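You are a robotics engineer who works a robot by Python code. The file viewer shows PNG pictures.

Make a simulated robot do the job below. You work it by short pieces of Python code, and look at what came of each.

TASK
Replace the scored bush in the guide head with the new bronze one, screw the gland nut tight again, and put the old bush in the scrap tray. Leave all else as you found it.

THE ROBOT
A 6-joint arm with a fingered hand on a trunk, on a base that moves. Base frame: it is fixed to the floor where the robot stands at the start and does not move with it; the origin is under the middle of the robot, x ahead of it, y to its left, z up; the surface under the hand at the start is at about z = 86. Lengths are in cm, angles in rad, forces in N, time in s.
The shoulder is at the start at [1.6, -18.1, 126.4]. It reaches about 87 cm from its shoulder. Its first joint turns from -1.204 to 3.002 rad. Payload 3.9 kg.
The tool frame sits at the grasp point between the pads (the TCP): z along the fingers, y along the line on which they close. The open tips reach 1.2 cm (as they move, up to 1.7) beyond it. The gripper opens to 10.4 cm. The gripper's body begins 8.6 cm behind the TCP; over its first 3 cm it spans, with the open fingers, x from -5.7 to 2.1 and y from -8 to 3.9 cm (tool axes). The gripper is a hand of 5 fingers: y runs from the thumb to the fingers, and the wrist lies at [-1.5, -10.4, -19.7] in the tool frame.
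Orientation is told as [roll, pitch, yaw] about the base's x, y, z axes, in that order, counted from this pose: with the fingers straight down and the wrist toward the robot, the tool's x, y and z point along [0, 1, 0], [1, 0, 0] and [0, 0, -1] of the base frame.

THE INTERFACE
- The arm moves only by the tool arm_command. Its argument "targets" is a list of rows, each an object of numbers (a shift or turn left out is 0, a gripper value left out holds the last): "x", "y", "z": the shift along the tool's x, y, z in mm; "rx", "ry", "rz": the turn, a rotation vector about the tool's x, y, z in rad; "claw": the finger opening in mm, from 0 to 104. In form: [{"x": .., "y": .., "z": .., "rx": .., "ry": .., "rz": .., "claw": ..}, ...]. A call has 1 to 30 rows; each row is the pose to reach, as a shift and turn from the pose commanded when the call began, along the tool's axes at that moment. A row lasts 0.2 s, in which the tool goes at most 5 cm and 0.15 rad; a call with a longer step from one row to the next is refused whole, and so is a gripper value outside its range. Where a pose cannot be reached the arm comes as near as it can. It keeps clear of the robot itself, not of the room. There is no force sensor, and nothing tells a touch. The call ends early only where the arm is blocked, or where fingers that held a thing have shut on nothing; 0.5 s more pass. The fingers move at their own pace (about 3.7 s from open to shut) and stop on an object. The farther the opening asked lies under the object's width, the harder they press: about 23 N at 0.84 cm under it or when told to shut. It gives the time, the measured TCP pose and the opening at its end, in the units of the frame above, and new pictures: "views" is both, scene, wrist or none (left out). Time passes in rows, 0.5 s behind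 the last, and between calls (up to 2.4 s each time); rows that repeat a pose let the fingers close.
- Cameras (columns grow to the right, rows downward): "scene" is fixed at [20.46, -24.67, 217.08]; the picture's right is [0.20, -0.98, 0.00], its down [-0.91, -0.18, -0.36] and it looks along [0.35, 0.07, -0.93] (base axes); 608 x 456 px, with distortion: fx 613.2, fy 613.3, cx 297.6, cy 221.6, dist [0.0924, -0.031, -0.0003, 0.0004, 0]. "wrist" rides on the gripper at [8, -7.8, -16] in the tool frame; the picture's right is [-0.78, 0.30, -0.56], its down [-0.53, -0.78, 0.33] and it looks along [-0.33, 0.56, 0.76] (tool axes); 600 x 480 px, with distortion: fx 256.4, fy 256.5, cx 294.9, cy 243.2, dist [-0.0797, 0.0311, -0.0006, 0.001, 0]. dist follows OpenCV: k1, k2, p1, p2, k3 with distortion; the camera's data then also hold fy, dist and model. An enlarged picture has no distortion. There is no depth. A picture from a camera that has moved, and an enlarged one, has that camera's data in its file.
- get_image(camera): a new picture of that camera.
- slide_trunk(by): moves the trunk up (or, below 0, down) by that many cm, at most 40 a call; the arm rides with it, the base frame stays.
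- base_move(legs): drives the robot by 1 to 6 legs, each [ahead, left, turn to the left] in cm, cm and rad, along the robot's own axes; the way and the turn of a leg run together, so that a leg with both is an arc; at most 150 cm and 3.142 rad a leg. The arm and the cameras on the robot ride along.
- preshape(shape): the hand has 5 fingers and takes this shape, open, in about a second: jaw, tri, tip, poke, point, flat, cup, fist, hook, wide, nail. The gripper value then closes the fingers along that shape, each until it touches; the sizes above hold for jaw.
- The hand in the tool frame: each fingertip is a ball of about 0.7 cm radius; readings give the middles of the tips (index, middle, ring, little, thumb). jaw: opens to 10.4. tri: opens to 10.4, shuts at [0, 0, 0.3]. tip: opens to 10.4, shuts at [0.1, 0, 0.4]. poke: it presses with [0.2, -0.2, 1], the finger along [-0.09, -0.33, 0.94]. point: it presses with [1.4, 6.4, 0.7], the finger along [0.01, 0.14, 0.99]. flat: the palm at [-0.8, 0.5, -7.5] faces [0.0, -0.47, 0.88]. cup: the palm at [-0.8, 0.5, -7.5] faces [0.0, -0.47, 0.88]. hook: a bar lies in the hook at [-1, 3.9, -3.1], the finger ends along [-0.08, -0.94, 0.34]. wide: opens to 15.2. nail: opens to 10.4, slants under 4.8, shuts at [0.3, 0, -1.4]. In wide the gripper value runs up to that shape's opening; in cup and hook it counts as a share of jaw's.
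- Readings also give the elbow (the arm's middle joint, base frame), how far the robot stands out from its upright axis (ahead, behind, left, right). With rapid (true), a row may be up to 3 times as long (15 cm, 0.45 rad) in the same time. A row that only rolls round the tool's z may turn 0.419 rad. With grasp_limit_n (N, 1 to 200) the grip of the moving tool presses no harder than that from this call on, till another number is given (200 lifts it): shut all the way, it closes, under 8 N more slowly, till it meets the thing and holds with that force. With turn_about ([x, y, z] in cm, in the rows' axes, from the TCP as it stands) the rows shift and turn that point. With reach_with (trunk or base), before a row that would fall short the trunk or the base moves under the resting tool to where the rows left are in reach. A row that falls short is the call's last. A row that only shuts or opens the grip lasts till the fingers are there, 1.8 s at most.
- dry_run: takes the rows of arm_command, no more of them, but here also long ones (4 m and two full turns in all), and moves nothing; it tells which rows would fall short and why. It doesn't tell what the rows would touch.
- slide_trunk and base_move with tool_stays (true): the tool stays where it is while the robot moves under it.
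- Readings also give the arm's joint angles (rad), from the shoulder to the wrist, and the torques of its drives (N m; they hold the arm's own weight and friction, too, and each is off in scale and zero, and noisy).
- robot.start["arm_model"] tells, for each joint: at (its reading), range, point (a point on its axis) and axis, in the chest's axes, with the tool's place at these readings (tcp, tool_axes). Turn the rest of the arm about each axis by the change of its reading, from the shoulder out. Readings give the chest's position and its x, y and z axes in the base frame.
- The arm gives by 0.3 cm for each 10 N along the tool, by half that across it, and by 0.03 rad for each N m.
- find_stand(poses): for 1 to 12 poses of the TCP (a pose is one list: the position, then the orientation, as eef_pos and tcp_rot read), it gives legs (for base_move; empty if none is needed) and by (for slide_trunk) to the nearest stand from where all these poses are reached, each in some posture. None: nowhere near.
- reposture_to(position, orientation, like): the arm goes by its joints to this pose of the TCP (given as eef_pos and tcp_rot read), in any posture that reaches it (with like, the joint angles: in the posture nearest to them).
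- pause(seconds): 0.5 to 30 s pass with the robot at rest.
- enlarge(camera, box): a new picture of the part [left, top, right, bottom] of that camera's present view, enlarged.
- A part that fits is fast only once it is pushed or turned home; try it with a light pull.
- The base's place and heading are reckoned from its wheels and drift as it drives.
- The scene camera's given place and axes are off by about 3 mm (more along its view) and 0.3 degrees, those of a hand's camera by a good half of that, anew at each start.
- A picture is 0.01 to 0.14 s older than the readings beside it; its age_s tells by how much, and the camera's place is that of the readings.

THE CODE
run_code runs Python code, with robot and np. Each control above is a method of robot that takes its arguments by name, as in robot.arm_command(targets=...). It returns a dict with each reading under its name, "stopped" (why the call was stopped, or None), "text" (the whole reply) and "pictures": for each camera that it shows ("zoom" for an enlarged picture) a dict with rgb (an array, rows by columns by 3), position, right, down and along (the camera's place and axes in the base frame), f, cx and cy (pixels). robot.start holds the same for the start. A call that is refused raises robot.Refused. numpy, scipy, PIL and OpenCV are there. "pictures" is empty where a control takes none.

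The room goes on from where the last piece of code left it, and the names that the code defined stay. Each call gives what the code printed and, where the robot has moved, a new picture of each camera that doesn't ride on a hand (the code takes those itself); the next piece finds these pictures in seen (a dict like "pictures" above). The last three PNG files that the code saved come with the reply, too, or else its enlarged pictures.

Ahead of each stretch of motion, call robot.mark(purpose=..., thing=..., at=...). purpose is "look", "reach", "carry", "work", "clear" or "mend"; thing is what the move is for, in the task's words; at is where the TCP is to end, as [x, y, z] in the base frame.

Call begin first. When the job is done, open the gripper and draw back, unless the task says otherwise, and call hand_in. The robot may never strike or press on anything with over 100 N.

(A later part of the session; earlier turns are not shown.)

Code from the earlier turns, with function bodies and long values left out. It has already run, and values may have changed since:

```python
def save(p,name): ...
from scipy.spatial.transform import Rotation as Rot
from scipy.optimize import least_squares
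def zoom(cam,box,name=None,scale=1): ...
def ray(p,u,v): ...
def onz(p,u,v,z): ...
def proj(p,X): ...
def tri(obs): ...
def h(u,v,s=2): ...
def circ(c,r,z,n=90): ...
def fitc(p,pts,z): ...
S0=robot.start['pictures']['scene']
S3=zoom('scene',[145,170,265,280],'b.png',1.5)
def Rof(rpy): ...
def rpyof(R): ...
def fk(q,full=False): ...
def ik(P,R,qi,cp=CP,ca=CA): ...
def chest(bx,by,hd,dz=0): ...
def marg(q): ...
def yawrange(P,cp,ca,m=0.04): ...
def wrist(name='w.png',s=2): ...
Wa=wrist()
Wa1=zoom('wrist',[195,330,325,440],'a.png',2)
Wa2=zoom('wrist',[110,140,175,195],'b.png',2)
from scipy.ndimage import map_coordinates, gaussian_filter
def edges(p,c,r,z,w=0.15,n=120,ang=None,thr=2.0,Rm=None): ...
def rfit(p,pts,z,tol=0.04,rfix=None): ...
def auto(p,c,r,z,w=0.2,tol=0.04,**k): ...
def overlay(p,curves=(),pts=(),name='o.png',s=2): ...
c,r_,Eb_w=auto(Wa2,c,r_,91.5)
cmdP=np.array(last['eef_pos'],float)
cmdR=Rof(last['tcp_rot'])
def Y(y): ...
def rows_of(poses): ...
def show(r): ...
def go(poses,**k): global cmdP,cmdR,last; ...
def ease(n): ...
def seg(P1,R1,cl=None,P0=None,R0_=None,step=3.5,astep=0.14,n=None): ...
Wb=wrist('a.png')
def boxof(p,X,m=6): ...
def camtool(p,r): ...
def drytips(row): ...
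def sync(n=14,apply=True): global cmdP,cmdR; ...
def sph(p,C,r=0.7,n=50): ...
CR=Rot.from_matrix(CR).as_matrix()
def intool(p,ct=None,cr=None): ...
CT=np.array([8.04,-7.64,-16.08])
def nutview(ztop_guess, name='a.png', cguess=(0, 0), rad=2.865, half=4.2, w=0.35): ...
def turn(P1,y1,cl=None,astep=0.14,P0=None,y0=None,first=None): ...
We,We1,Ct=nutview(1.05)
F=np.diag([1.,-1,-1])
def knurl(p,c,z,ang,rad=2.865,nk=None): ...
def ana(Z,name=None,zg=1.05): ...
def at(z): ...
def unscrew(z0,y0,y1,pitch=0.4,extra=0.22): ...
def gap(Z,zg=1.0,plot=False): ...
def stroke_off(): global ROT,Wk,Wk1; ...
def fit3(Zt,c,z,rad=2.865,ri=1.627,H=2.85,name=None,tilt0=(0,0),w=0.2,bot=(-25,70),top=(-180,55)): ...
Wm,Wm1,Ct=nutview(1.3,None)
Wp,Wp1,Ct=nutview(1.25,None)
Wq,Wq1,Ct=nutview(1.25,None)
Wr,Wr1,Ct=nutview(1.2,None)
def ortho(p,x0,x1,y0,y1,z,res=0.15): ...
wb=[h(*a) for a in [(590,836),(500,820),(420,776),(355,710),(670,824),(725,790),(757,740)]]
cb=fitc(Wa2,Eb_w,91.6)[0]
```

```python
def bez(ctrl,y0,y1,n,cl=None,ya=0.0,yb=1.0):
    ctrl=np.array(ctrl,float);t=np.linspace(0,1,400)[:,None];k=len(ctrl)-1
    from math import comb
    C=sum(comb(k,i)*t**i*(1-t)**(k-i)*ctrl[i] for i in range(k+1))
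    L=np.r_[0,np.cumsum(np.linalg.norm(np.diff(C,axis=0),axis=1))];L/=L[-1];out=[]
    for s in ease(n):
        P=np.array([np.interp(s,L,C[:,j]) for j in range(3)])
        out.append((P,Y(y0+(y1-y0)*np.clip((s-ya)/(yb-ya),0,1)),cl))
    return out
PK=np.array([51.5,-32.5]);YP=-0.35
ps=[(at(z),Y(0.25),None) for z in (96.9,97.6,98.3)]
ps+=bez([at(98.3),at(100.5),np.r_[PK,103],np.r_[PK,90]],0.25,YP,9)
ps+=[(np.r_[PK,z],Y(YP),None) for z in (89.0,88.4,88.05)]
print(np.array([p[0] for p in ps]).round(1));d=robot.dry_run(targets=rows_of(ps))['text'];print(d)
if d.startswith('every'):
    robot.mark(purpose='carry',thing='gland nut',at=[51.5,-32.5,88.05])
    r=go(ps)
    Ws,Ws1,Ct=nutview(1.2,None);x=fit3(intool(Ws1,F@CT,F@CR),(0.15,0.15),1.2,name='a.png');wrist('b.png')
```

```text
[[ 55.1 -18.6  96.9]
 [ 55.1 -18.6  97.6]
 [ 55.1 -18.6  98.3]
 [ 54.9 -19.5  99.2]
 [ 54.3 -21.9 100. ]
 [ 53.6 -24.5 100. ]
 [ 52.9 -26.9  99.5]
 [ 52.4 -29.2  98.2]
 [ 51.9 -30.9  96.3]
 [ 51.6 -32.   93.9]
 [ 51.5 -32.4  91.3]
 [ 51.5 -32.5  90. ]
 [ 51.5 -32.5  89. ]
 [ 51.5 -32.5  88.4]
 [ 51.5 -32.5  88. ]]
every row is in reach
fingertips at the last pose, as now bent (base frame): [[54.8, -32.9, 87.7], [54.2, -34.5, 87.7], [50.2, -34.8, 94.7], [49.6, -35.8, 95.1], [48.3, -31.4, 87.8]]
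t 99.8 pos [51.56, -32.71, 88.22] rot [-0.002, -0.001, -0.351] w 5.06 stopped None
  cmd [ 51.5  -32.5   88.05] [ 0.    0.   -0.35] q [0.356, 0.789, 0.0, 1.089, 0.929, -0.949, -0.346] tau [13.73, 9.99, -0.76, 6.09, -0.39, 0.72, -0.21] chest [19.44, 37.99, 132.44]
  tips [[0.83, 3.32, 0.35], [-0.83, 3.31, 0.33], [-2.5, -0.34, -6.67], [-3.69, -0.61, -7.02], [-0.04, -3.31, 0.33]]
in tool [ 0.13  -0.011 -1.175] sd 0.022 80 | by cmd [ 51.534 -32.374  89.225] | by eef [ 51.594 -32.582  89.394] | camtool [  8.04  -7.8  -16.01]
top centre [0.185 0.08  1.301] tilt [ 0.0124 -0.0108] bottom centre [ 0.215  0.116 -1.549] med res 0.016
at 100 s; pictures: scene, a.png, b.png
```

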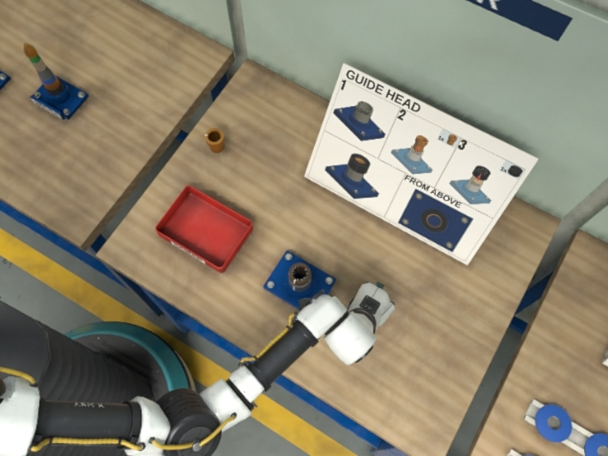

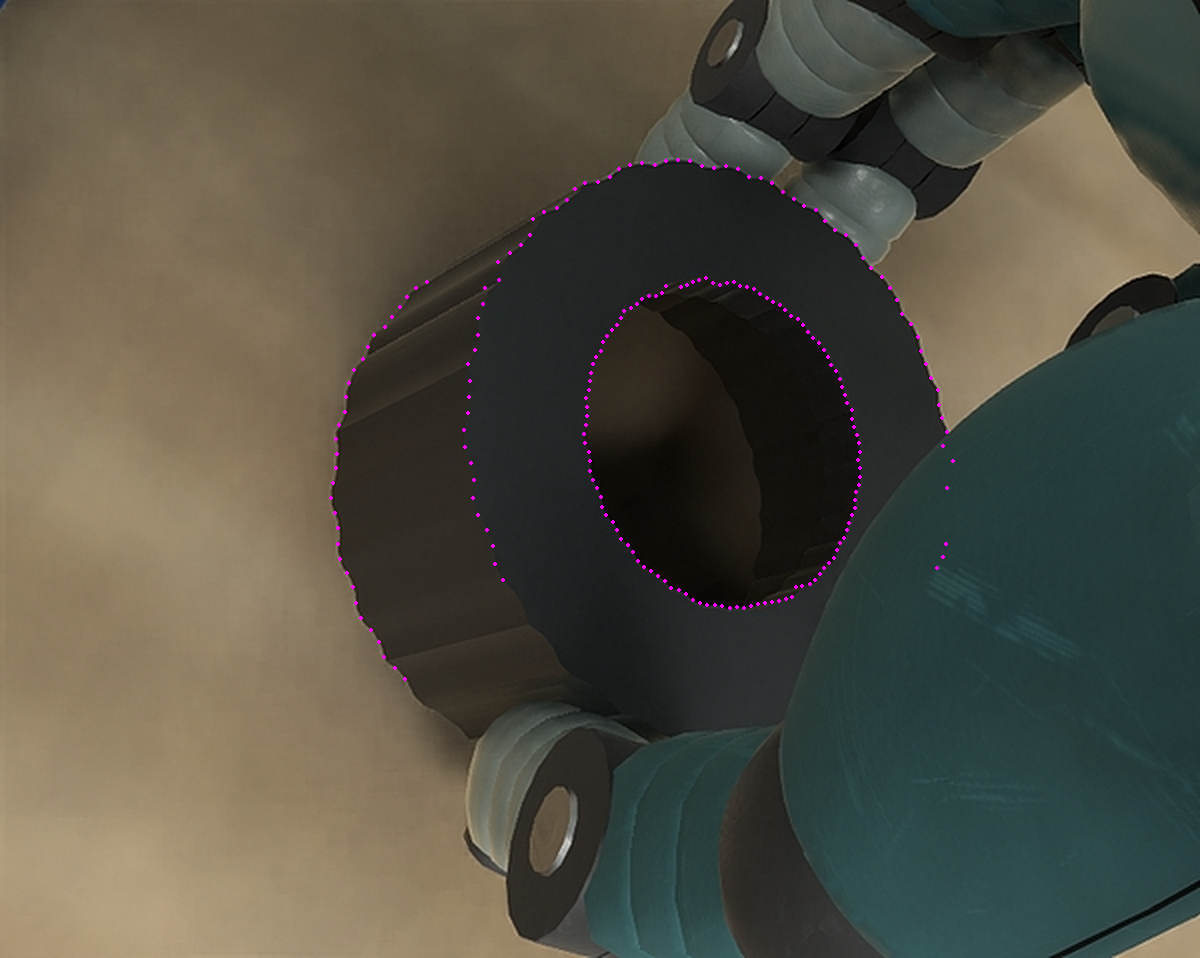

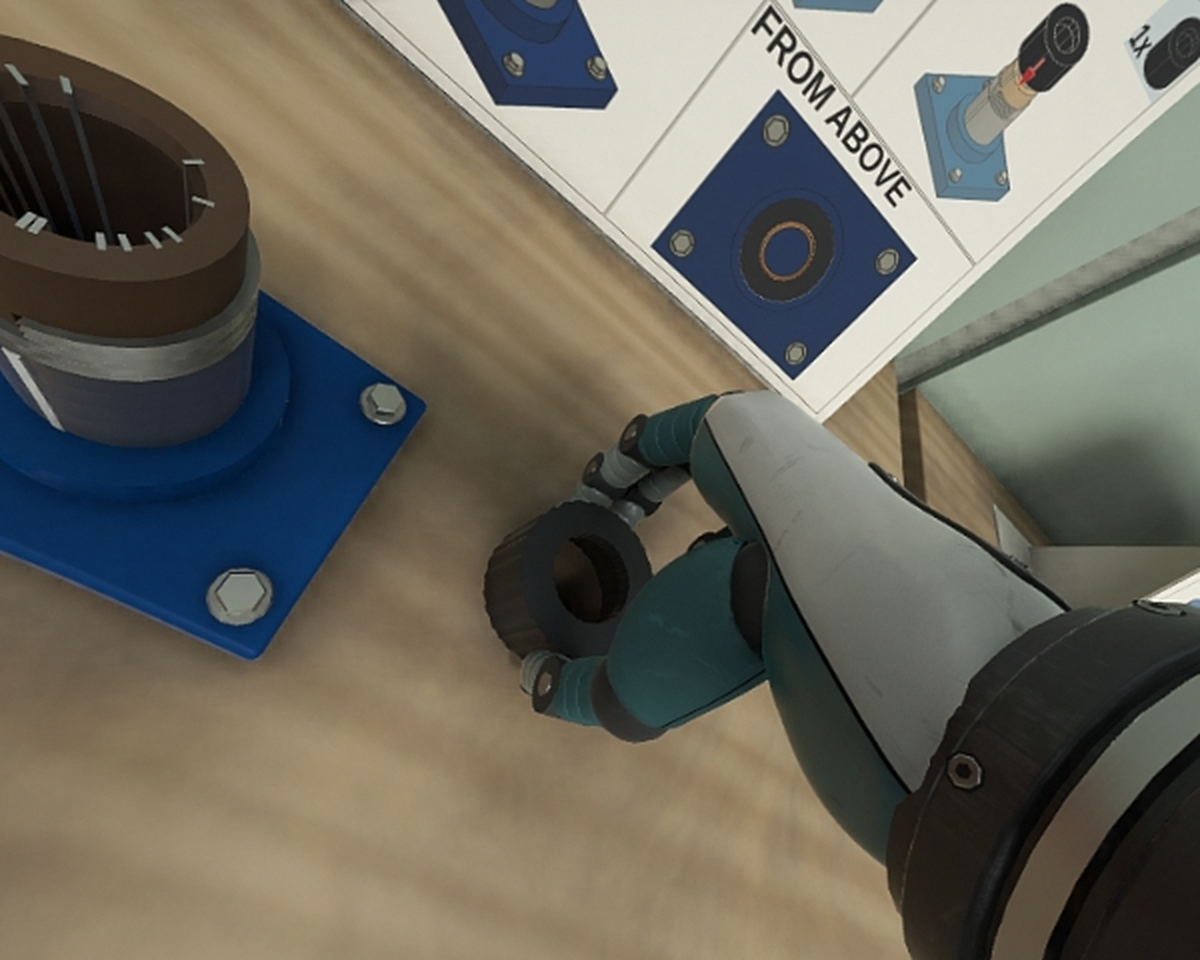

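```python
robot.mark(purpose='clear',thing='gland nut',at=[51.5,-32.5,87.95])
r=go([(np.r_[PK,87.95],Y(YP),None),(np.r_[PK,87.95],Y(YP),70)])
Wt_,Wt1,Ct=nutview(1.2,None);x=fit3(intool(Wt1,F@CT,F@CR),(0.15,0.15),1.2)
S6=zoom('scene',[270,250,330,305],'a.png',2)
c,r_,Eo_s=auto(S6,(55.41,-18.09),2.19,95.7,thr=1)
for z in (95.5,95.7): print(z,fitc(S6,Eo_s,z),len(Eo_s))
Wt2=zoom('wrist',[0,10,160,260],'b.png',2)
```

```text
t 101.2 pos [51.56, -32.62, 87.81] rot [-0.002, -0.001, -0.351] w 7.11 stopped None
  cmd [ 51.5  -32.5   87.95] [ 0.    0.   -0.35] q [0.356, 0.784, 0.0, 1.084, 0.927, -0.946, -0.349] tau [14.33, 10.3, -0.41, 6.27, -0.32, 0.62, -0.17] chest [19.41, 38.0, 132.44]
  tips [[0.82, 4.17, 0.44], [-0.88, 4.26, 0.37], [-2.47, -0.58, -5.66], [-3.6, -0.81, -6.35], [0.06, -4.45, 0.29]]
in tool [ 0.054  0.015 -1.451] sd 0.024 87 | by cmd [ 51.533 -32.454  89.401] | by eef [ 51.592 -32.571  89.261] | camtool [  8.01  -7.82 -16.02]
top centre [-0.273 -0.353  0.384] tilt [ 0.0461 -0.0246] bottom centre [-0.203 -0.221 -2.463] med res 0.028
95.5 (array([ 55.361, -18.037]), np.float64(2.193), np.float64(0.008)) 105
95.7 (array([ 55.303, -18.048]), np.float64(2.189), np.float64(0.008)) 105
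at 101 s; pictures: scene, a.png, b.png
```

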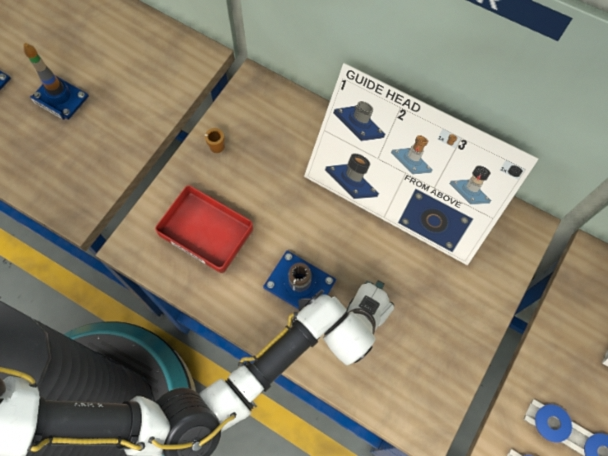

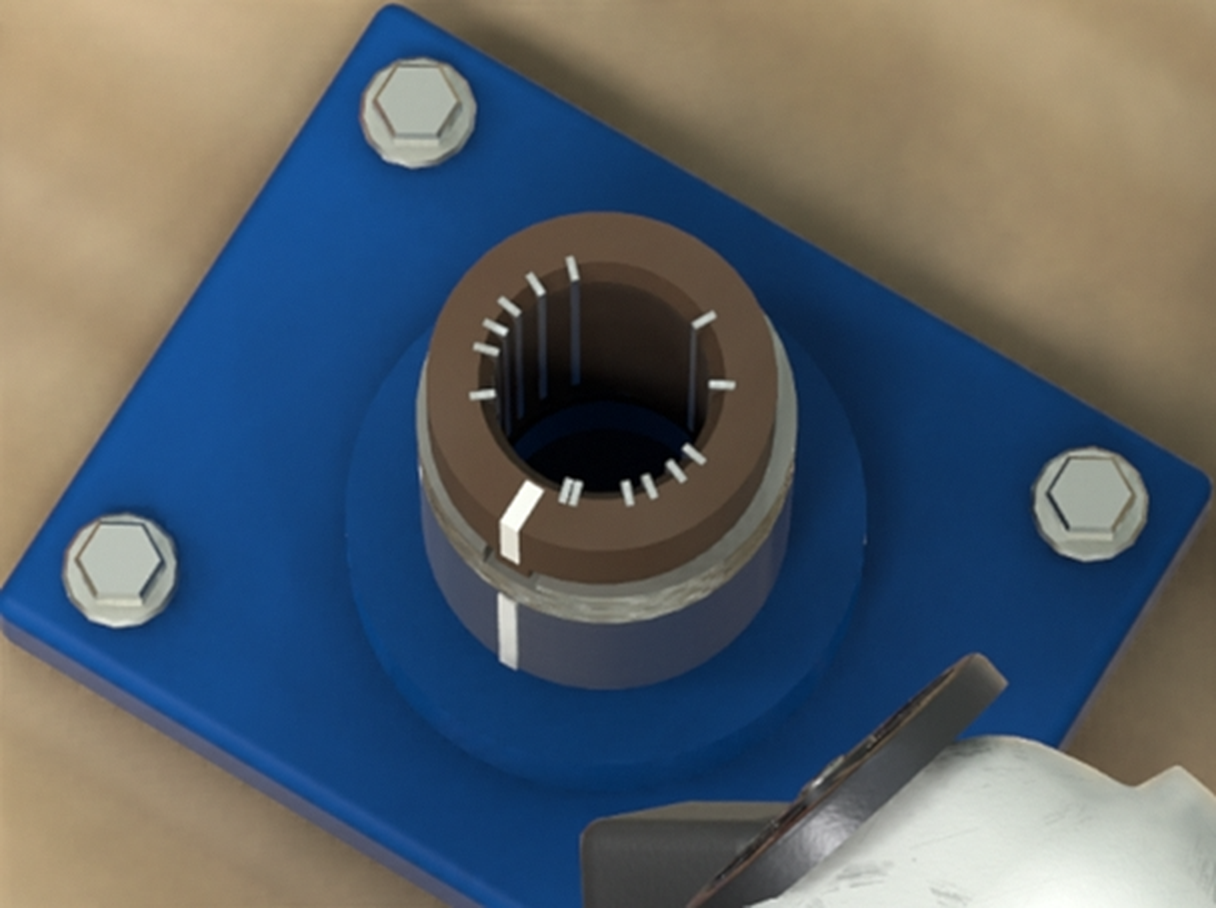

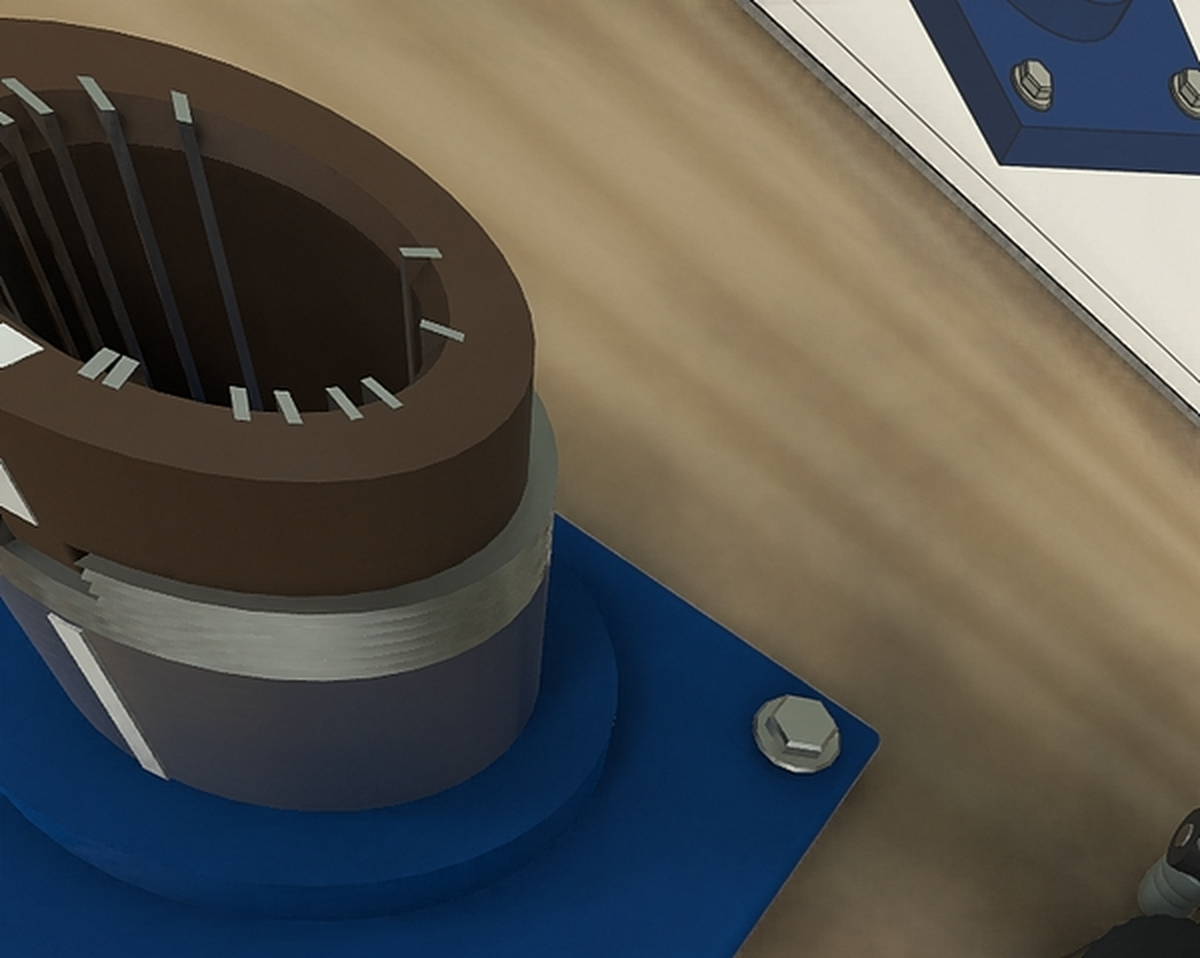

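```python
robot.mark(purpose='reach',thing='scored bush',at=at(95.2).tolist())
YB=0.55
ps=[(np.r_[PK,z],Y(YP),None) for z in (89.0,91.0)]
ps+=bez([np.r_[PK,91],np.r_[PK,102],at(102.5),at(98)],YP,YB,9,cl=60)
ps+=[(at(z),Y(YB),None) for z in (96.7,95.7,95.2)]
print(np.array([p[0] for p in ps]).round(1).tolist());d=robot.dry_run(targets=rows_of(ps))['text'];print(d)
def bushview(zg,cg=(0.1,0.1),name='a.png',w=0.25):
    W=wrist(None);Z=zoom('wrist',[222,235,332,345]);Zt=intool(Z,F@CT,F@CR)
    x=fit3(Zt,cg,zg,rad=2.19,ri=RI,H=1.62,name=name,w=w,top=(-180,180))
    return W,Z,x
c,RI,_=auto(Wa2,fitc(Wa2,Eb_w,91.6)[0],1.53,91.6);print('RI',RI)
if d.startswith('every'):
    r=go(ps)
    Wu,Wu1,xu=bushview(0.45)
```

```text
[[51.5, -32.5, 89.0], [51.5, -32.5, 91.0], [51.5, -32.4, 92.3], [51.7, -31.8, 94.9], [52.0, -30.5, 97.2], [52.5, -28.6, 98.9], [53.1, -26.3, 100.1], [53.8, -23.8, 100.6], [54.4, -21.3, 100.5], [55.0, -19.1, 99.2], [55.1, -18.6, 98.0], [55.1, -18.6, 96.7], [55.1, -18.6, 95.7], [55.1, -18.6, 95.2]]
every row is in reach
fingertips at the last pose, as now bent (base frame): [[58.2, -15.7, 94.8], [59.2, -17.2, 94.8], [55.9, -21.1, 100.9], [56.3, -22.2, 101.5], [51.3, -21.0, 94.9]]
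RI 1.538246608255232
t 104.4 pos [55.04, -18.66, 95.28] rot [-0.002, -0.001, 0.55] w 5.98 stopped None
  cmd [ 55.11 -18.65  95.2 ] [0.   0.   0.55] q [0.384, 0.796, 0.0, 1.421, 1.274, -1.454, -0.918] tau [14.15, 8.8, -0.81, 6.55, -0.03, 0.55, -0.07] chest [19.44, 38.03, 132.44]
  tips [[0.93, 3.75, 0.43], [-0.95, 3.65, 0.36], [-2.46, -0.68, -5.52], [-3.67, -0.76, -6.13], [0.03, -3.84, 0.33]]
top centre [0.127 0.16  0.242] tilt [-0.0018  0.0019] bottom centre [ 0.124  0.157 -1.378] med res 0.004
at 104 s; pictures: scene, a.png
```

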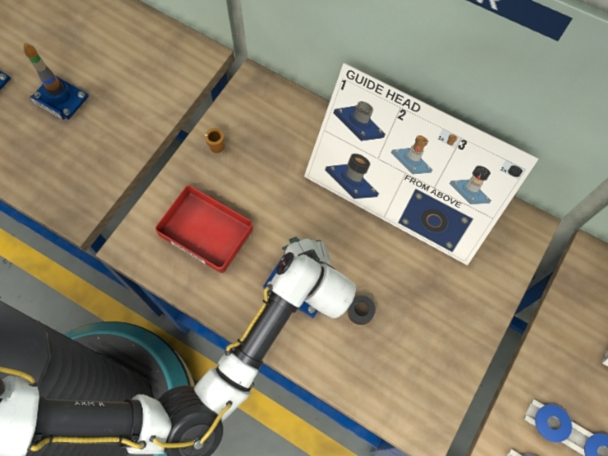

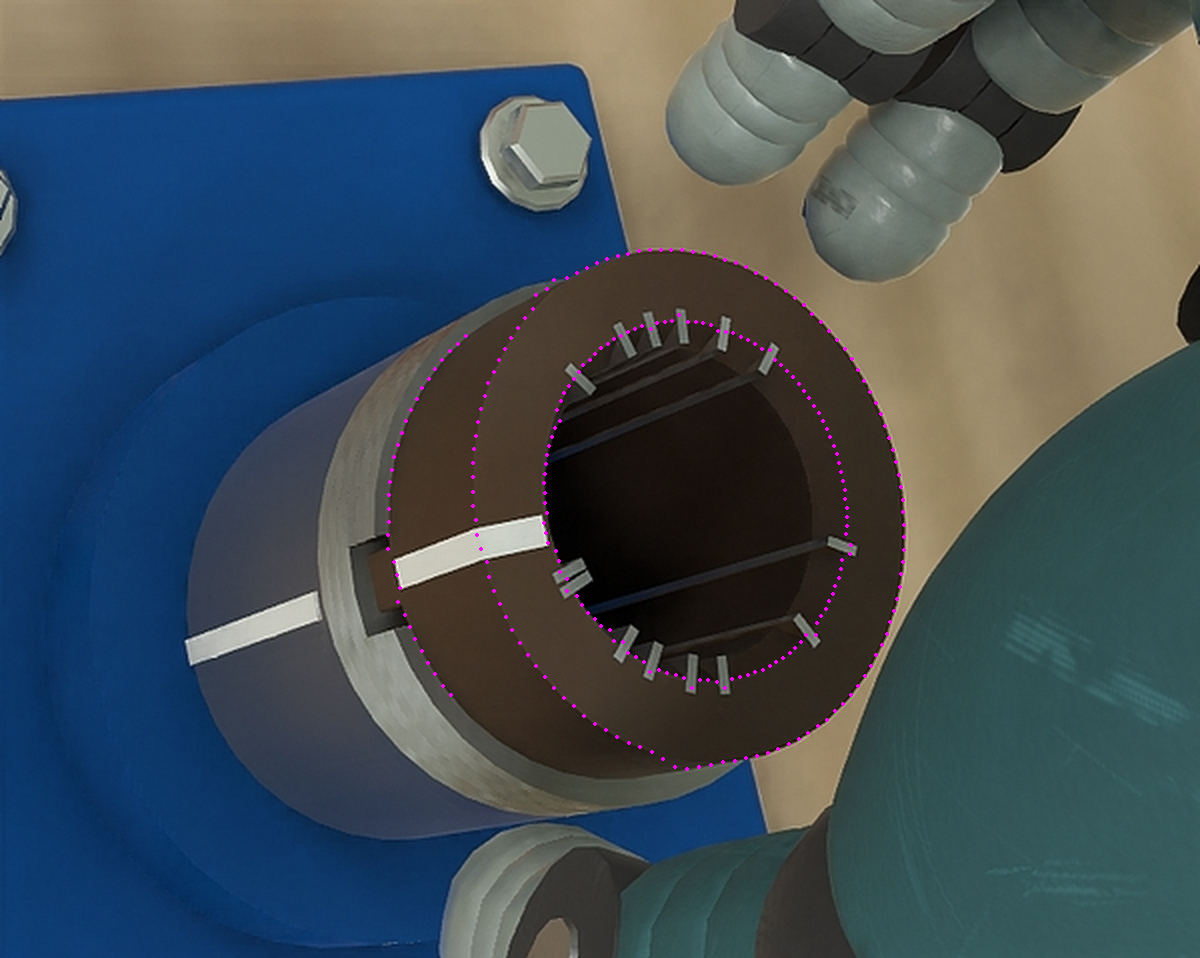

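```python
def markang(Z,x,rr=(1.7,2.05),tool=True):
    Zt=intool(Z,F@CT,F@CR) if tool else Z
    Rm=Rot.from_rotvec([x[3],x[4],0]).as_matrix();T=np.radians(np.arange(-180,180,0.2));v=0
    for r_ in np.linspace(*rr,6):
        uv=proj(Zt,x[:3]+np.c_[r_*np.cos(T),r_*np.sin(T),0*T]@Rm.T)
        v=v+map_coordinates(Z['rgb'][...,2].astype(float),[uv[:,1],uv[:,0]],order=1)
    i=gaussian_filter(v,8).argmax();m=(v>(v[i]+np.median(v))/2)&(abs(T-T[i])<0.2)
    return np.degrees(T[m].mean()).round(2),m.sum()*0.2
print('old mark in tool',markang(Wu1,xu))
print('new mark base',markang(Wa2,np.r_[fitc(Wa2,Eb_w,91.6)[0],91.6,0,0],tool=False))
r=go([(at(95.05),Y(YB),52),(at(95.05),Y(YB),27)],grasp_limit_n=12)
Wv,Wv1,xv=bushview(0.4,name=None);print(markang(Wv1,xv))
robot.mark(purpose='carry',thing='scored bush',at=[62.5,4.0,91.6])
r=go([(at(z),Y(YB),None) for z in (95.2,95.5,95.85,96.2)])
Ww,Ww1,xw=bushview(0.35);print(markang(Ww1,xw))
```

```text
old mark in tool (np.float64(37.9), np.float64(7.6000000000000005))
new mark base (np.float64(92.1), np.float64(8.0))
t 105.7 pos [55.16, -18.8, 94.9] rot [-0.002, -0.001, 0.55] w 3.84 stopped None
  cmd [ 55.11 -18.65  95.05] [0.   0.   0.55] q [0.386, 0.792, 0.0, 1.412, 1.271, -1.452, -0.923] tau [15.74, 8.32, -0.76, 7.08, 0.05, 0.55, -0.19] chest [19.43, 38.01, 132.44]
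  tips [[0.74, 2.61, 0.37], [-0.9, 2.64, 0.29], [-2.48, -0.6, -6.0], [-3.67, -0.75, -6.57], [0.07, -2.6, 0.3]]
top centre [0.154 0.044 0.47 ] tilt [-0.0011  0.0024] bottom centre [ 0.15   0.042 -1.15 ] med res 0.005
(np.float64(38.8), np.float64(7.800000000000001))
t 106.9 pos [55.04, -18.61, 96.24] rot [-0.002, 0.001, 0.55] w 3.77 stopped None
  cmd [ 55.11 -18.65  96.2 ] [0.   0.   0.55] q [0.387, 0.808, 0.0, 1.442, 1.281, -1.464, -0.895] tau [16.82, 9.0, -0.67, 7.33, 0.21, 0.63, -0.15] chest [19.43, 37.99, 132.44]
  tips [[0.74, 2.61, 0.37], [-0.9, 2.64, 0.29], [-2.48, -0.28, -6.61], [-3.73, -0.42, -7.01], [0.07, -2.6, 0.3]]
top centre [0.157 0.073 0.429] tilt [0.0069 0.0253] bottom centre [ 0.116  0.084 -1.19 ] med res 0.004
(np.float64(39.2), np.float64(7.800000000000001))
at 107 s; pictures: scene, a.png
```

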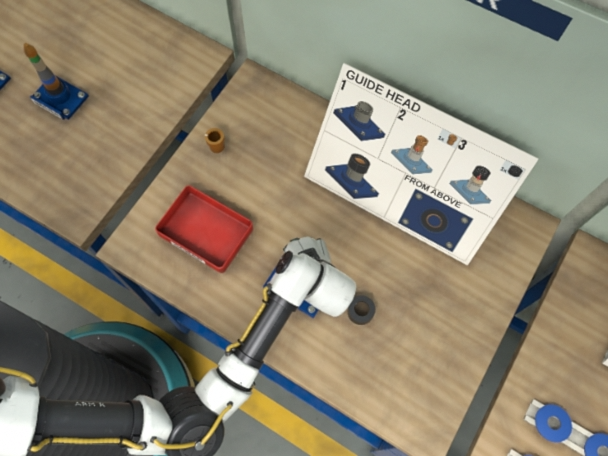

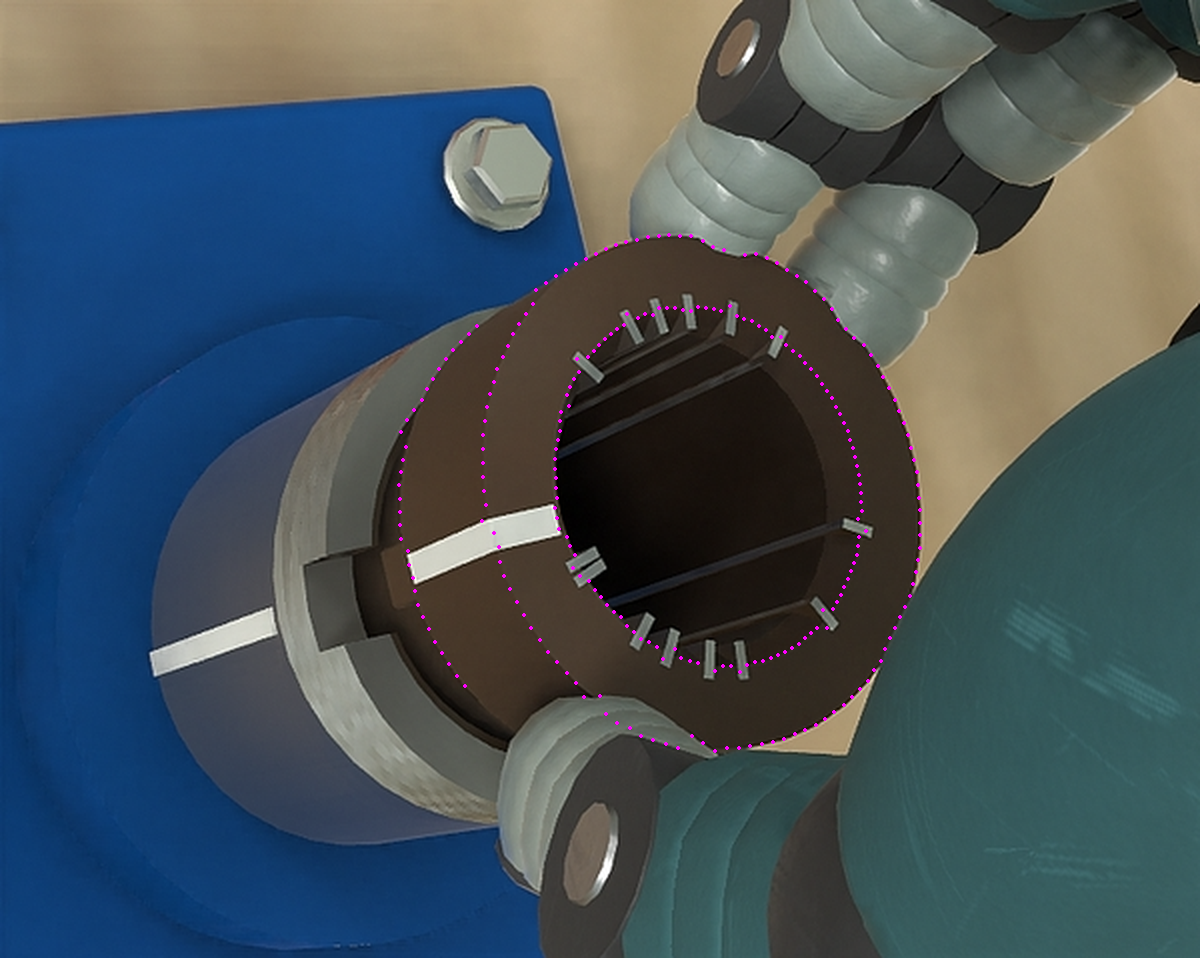

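```python
r=go([(at(z),Y(YB),None) for z in (96.6,97.3,98.0,98.7,99.3)])
Wx,Wx1,xx=bushview(0.42,name=None);print(markang(Wx1,xx))
Wx2=zoom('wrist',[200,245,320,350],'a.png',2)
for k,a,b in [('T',(350,97),(163,465)),('R',(745,322),(396,606)),('B',(555,603),(281,783))]:
    print(k,[(z,onz(S3,*h(*a,1.5),z)[:2].round(2).tolist(),onz(Wa,*h(*b),z)[:2].round(2).tolist()) for z in (89.8,90.3,90.8)])
print([onz(S3,*h(*a,1.5),90.3).round(2) for a in [(350,97),(745,322),(555,603),(149,362)]])
```

```text
t 108.4 pos [55.11, -18.64, 99.37] rot [-0.002, -0.001, 0.55] w 3.76 stopped None
  cmd [ 55.11 -18.65  99.3 ] [0.   0.   0.55] q [0.408, 0.852, 0.0, 1.492, 1.318, -1.501, -0.838] tau [16.27, 8.78, -0.65, 6.26, 0.11, 0.55, -0.16] chest [19.44, 37.99, 132.44]
  tips [[0.74, 2.61, 0.37], [-0.9, 2.64, 0.29], [-2.48, -0.28, -6.61], [-3.73, -0.42, -7.01], [0.07, -2.6, 0.3]]
top centre [0.159 0.066 0.425] tilt [0.0056 0.0252] bottom centre [ 0.119  0.075 -1.194] med res 0.005
(np.float64(39.3), np.float64(7.6000000000000005))
T [(89.8, [72.2, 11.14], [71.89, 10.68]), (90.3, [71.99, 11.0], [71.72, 10.57]), (90.8, [71.79, 10.86], [71.55, 10.47])]
R [(89.8, [66.44, -5.05], [65.85, -5.91]), (90.3, [66.26, -5.13], [65.75, -5.8]), (90.8, [66.08, -5.2], [65.66, -5.69])]
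B [(89.8, [54.89, -0.91], [54.1, -1.26]), (90.3, [54.76, -1.0], [54.16, -1.22]), (90.8, [54.62, -1.09], [54.21, -1.17])]
[array([71.99, 11.  , 90.3 ]), array([66.26, -5.13, 90.3 ]), array([54.76, -1.  , 90.3 ]), array([60.57, 15.32, 90.3 ])]
at 108 s; pictures: scene, a.png
```

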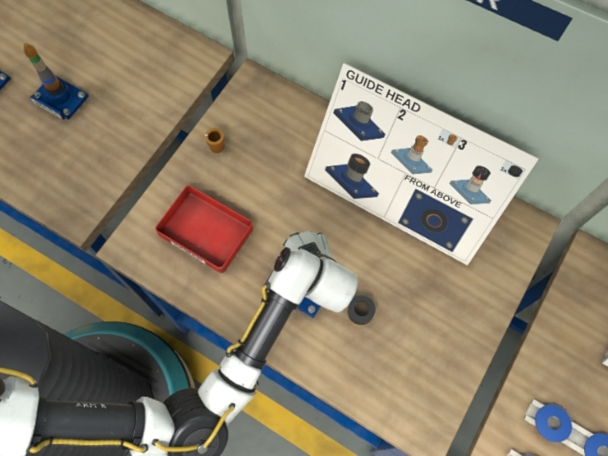

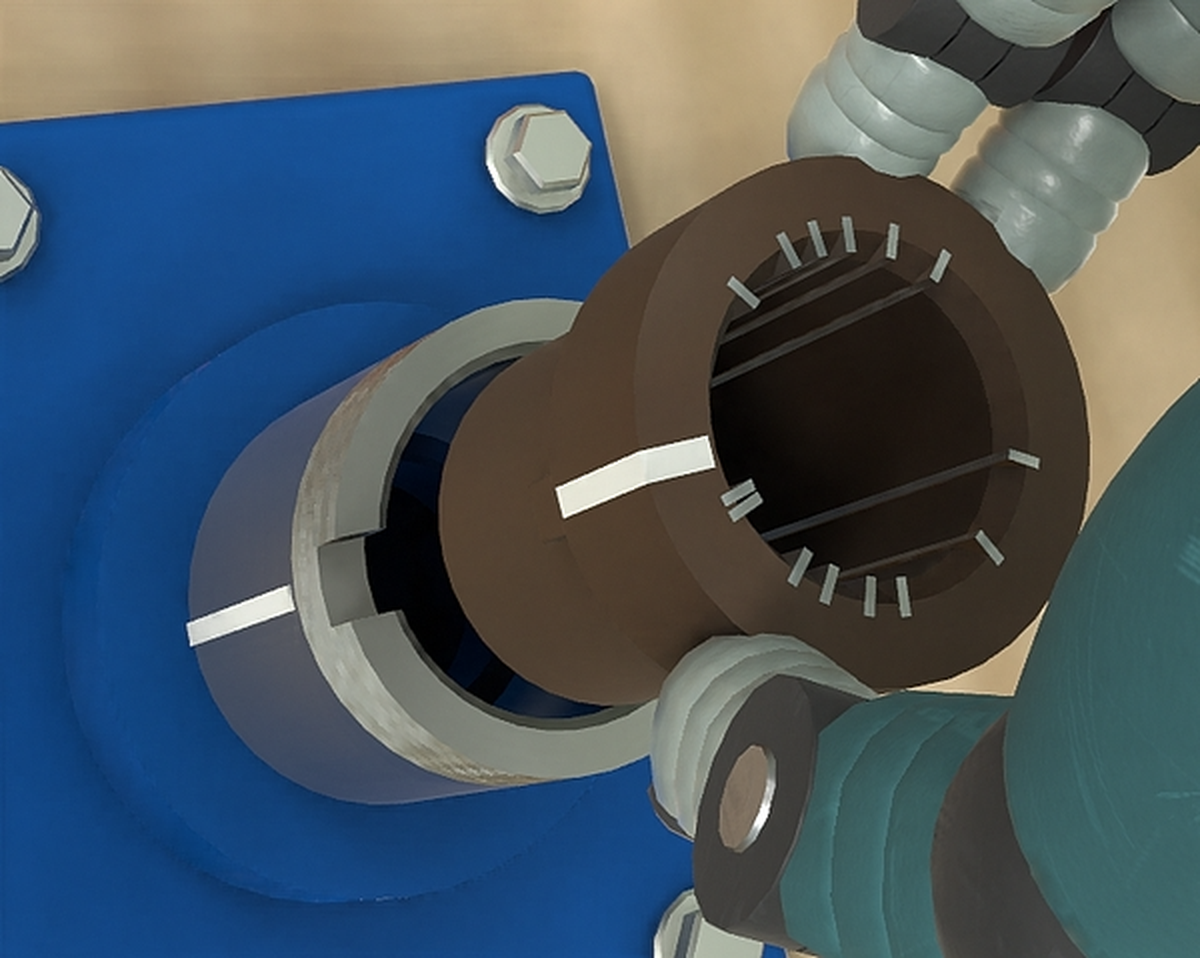

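```python
TR=np.array([63.0,4.3]);YT=-0.2
ps=bez([at(99.3),at(101),np.r_[TR,102],np.r_[TR,93.6]],YB,YT,10)
ps+=[(np.r_[TR,z],Y(YT),None) for z in (92.5,91.8,91.4)]
print(np.array([p[0] for p in ps]).round(1).tolist());d=robot.dry_run(targets=rows_of(ps))['text'];print(d)
if d.startswith('every'):
    robot.mark(purpose='carry',thing='scored bush',at=[63.0,4.3,91.4])
    r=go(ps)
    Wy,Wy1,xy=bushview(0.42,name='a.png');wrist('b.png')
```

```text
[[55.5, -17.4, 100.0], [56.5, -14.6, 100.4], [57.5, -11.7, 100.5], [58.5, -8.8, 100.4], [59.5, -6.0, 100.1], [60.4, -3.1, 99.6], [61.4, -0.4, 98.7], [62.3, 2.2, 97.4], [62.9, 4.0, 95.1], [63.0, 4.3, 93.6], [63.0, 4.3, 92.5], [63.0, 4.3, 91.8], [63.0, 4.3, 91.4]]
every row is in reach
fingertips at the last pose, as now bent (base frame): [[65.6, 4.5, 91.0], [65.3, 2.9, 91.1], [62.1, 1.9, 98.0], [61.7, 0.7, 98.5], [60.4, 4.8, 91.1]]
t 111.3 pos [62.85, 4.27, 91.47] rot [0.002, -0.001, -0.195] w 3.79 stopped None
  cmd [63.   4.3 91.4] [ 0.   0.  -0.2] q [0.183, -0.07, 0.0, 1.866, -0.002, -1.403, -0.112] tau [14.3, -1.23, -0.81, 7.84, -0.27, 0.74, -0.17] chest [19.39, 38.14, 132.49]
  tips [[0.74, 2.61, 0.37], [-0.9, 2.64, 0.29], [-2.48, -0.28, -6.61], [-3.73, -0.42, -7.01], [0.07, -2.6, 0.3]]
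top centre [0.145 0.071 0.459] tilt [0.0047 0.0073] bottom centre [ 0.133  0.078 -1.16 ] med res 0.005
at 111 s; pictures: scene, a.png, b.png
```

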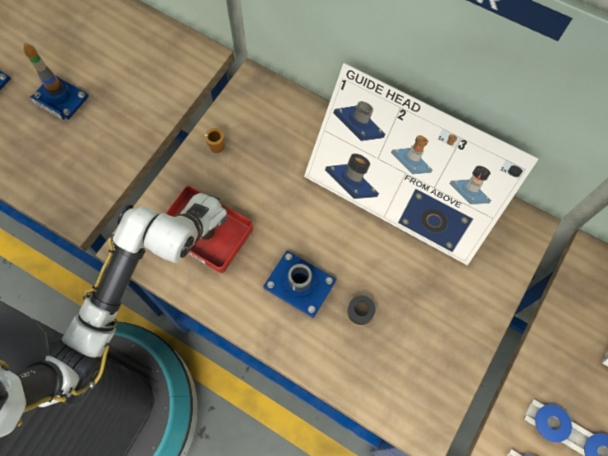

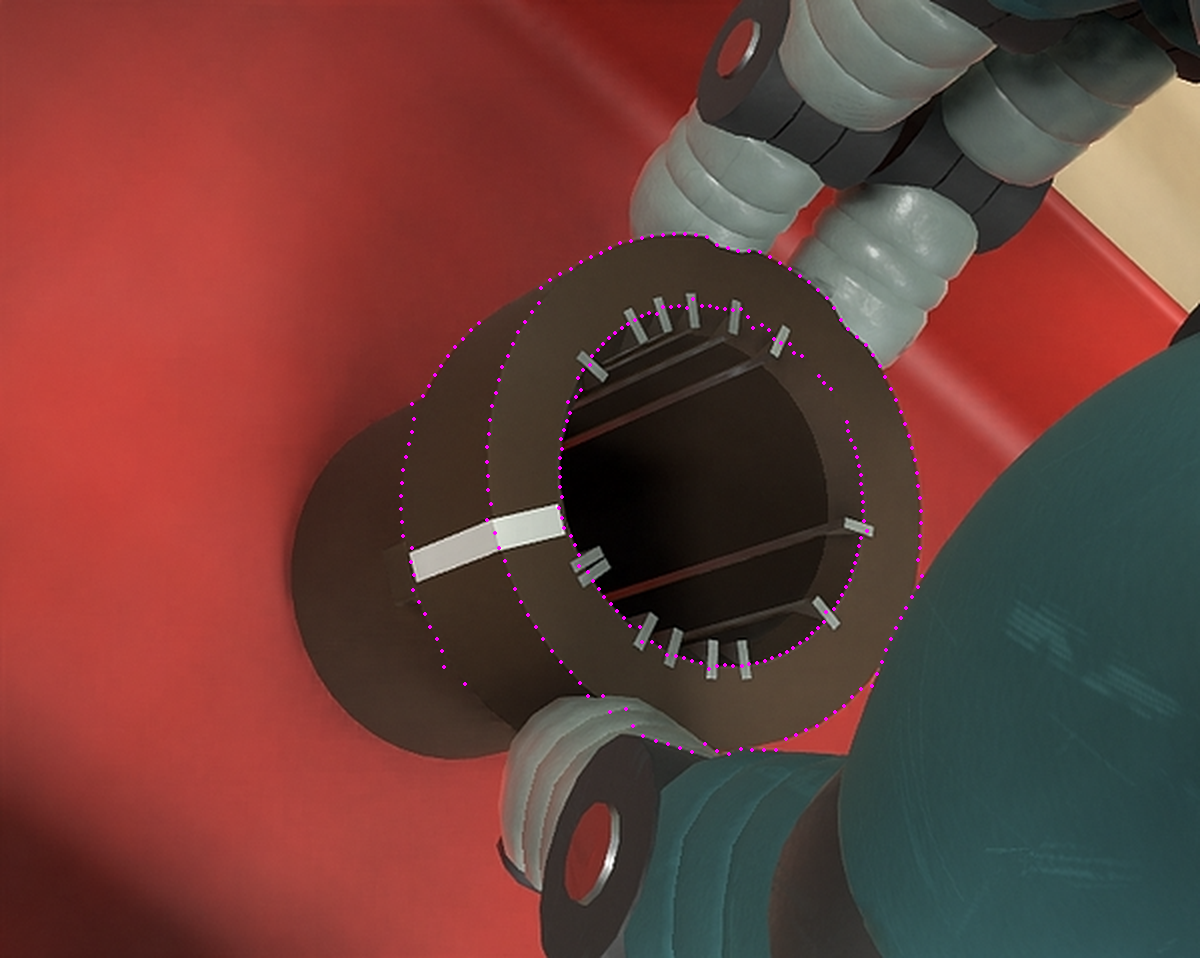

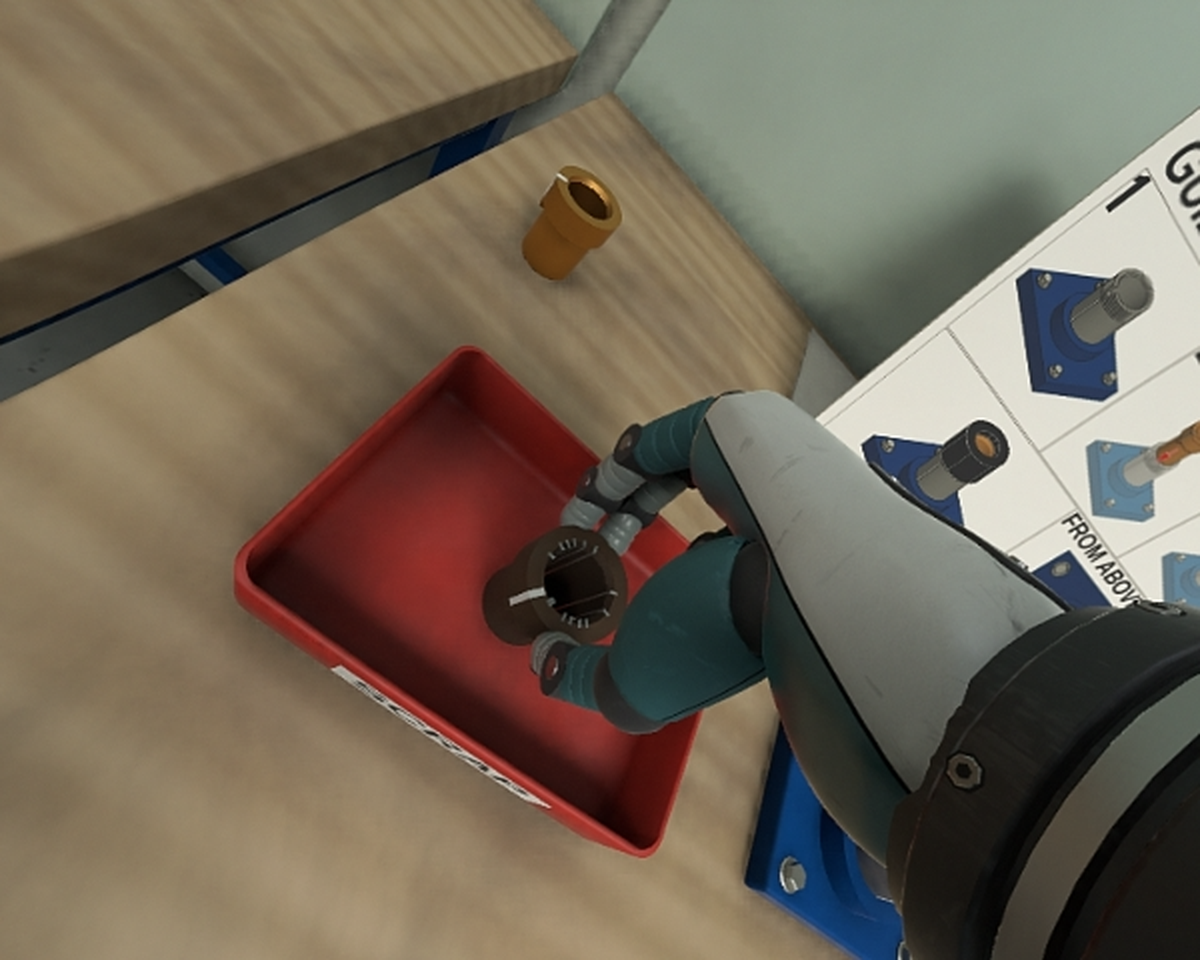

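```python
nb=tri([(Wa,*h(341,150)),(Wy,*h(576,55)),(S0,233,52)]);print('neighbour corner',nb)
print('bush',tri([(Wa,*h(283,320)),(Wy,*h(589,198))]))
S7=zoom('scene',[270,250,330,305],'b.png',2)
B=np.array([84.6,7.15]);YN=-0.63
if nb[0][2]<99:
    robot.mark(purpose='clear',thing='scored bush',at=[63.0,4.3,93.6])
    r=go([(cmdP,cmdR,60)])
    robot.mark(purpose='reach',thing='new bronze bush',at=[84.6,7.15,91.0])
    ps=[(np.r_[TR,z],Y(YT),None) for z in (92.2,93.6)]
    ps+=bez([np.r_[TR,93.6],np.r_[TR,98],np.r_[B,99],np.r_[B,93.6]],YT,YN,9)
    d=robot.dry_run(targets=rows_of(ps))['text'];print(d)
    if d.startswith('every'):
        r=go(ps)
        Wz,Wz1,xz=bushview(-2.0,name='a.png',w=0.4);print(markang(Wz1,xz))
```

```text
neighbour corner (array([111.65444097,  10.05314059,  86.28342054]), [0.43714405882899304, 0.0431967691800899, 0.41304145493325656])
bush (array([84.89028133,  7.4624757 , 91.33845665]), [0.034983425370894855, 0.03498342537090164])
t 112.9 pos [63.01, 4.24, 91.33] rot [0.002, 0.0, -0.195] w 6.0 stopped None
  cmd [63.   4.3 91.4] [ 0.   0.  -0.2] q [0.183, -0.068, 0.0, 1.862, 0.0, -1.398, -0.112] tau [13.36, -1.23, -0.86, 8.37, -0.43, 0.68, -0.18] chest [19.38, 38.15, 132.49]
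  tips [[0.87, 3.73, 0.39], [-0.9, 3.67, 0.4], [-2.52, -0.58, -5.61], [-3.6, -0.84, -6.23], [-0.03, -3.81, 0.28]]
every row is in reach
fingertips at the last pose, as now bent (base frame): [[88.0, 5.7, 93.1], [87.0, 4.2, 93.1], [82.6, 5.4, 99.1], [81.7, 4.7, 99.8], [81.5, 9.3, 93.2]]
t 114.6 pos [71.93, 5.46, 97.32] rot [0.0, 0.002, -0.386] w 6.0 stopped None
  cmd [84.6   7.15 93.6 ] [ 0.    0.   -0.63] q [0.476, -0.218, 0.0, 1.595, -0.272, -1.422, 0.073] tau [17.6, -3.32, -0.5, 7.96, -0.54, 0.77, -0.12] chest [19.5, 38.22, 132.58]
  tips [[0.87, 3.73, 0.39], [-0.9, 3.67, 0.4], [-2.54, -0.67, -5.43], [-3.6, -0.84, -6.23], [-0.03, -3.81, 0.28]]
top centre [ 0.037 -0.292 -2.343] tilt [-0.1331  0.0259] bottom centre [-0.005 -0.507 -3.948] med res 0.028
(np.float64(165.1), np.float64(18.8))
at 115 s; pictures: scene, b.png, a.png
```

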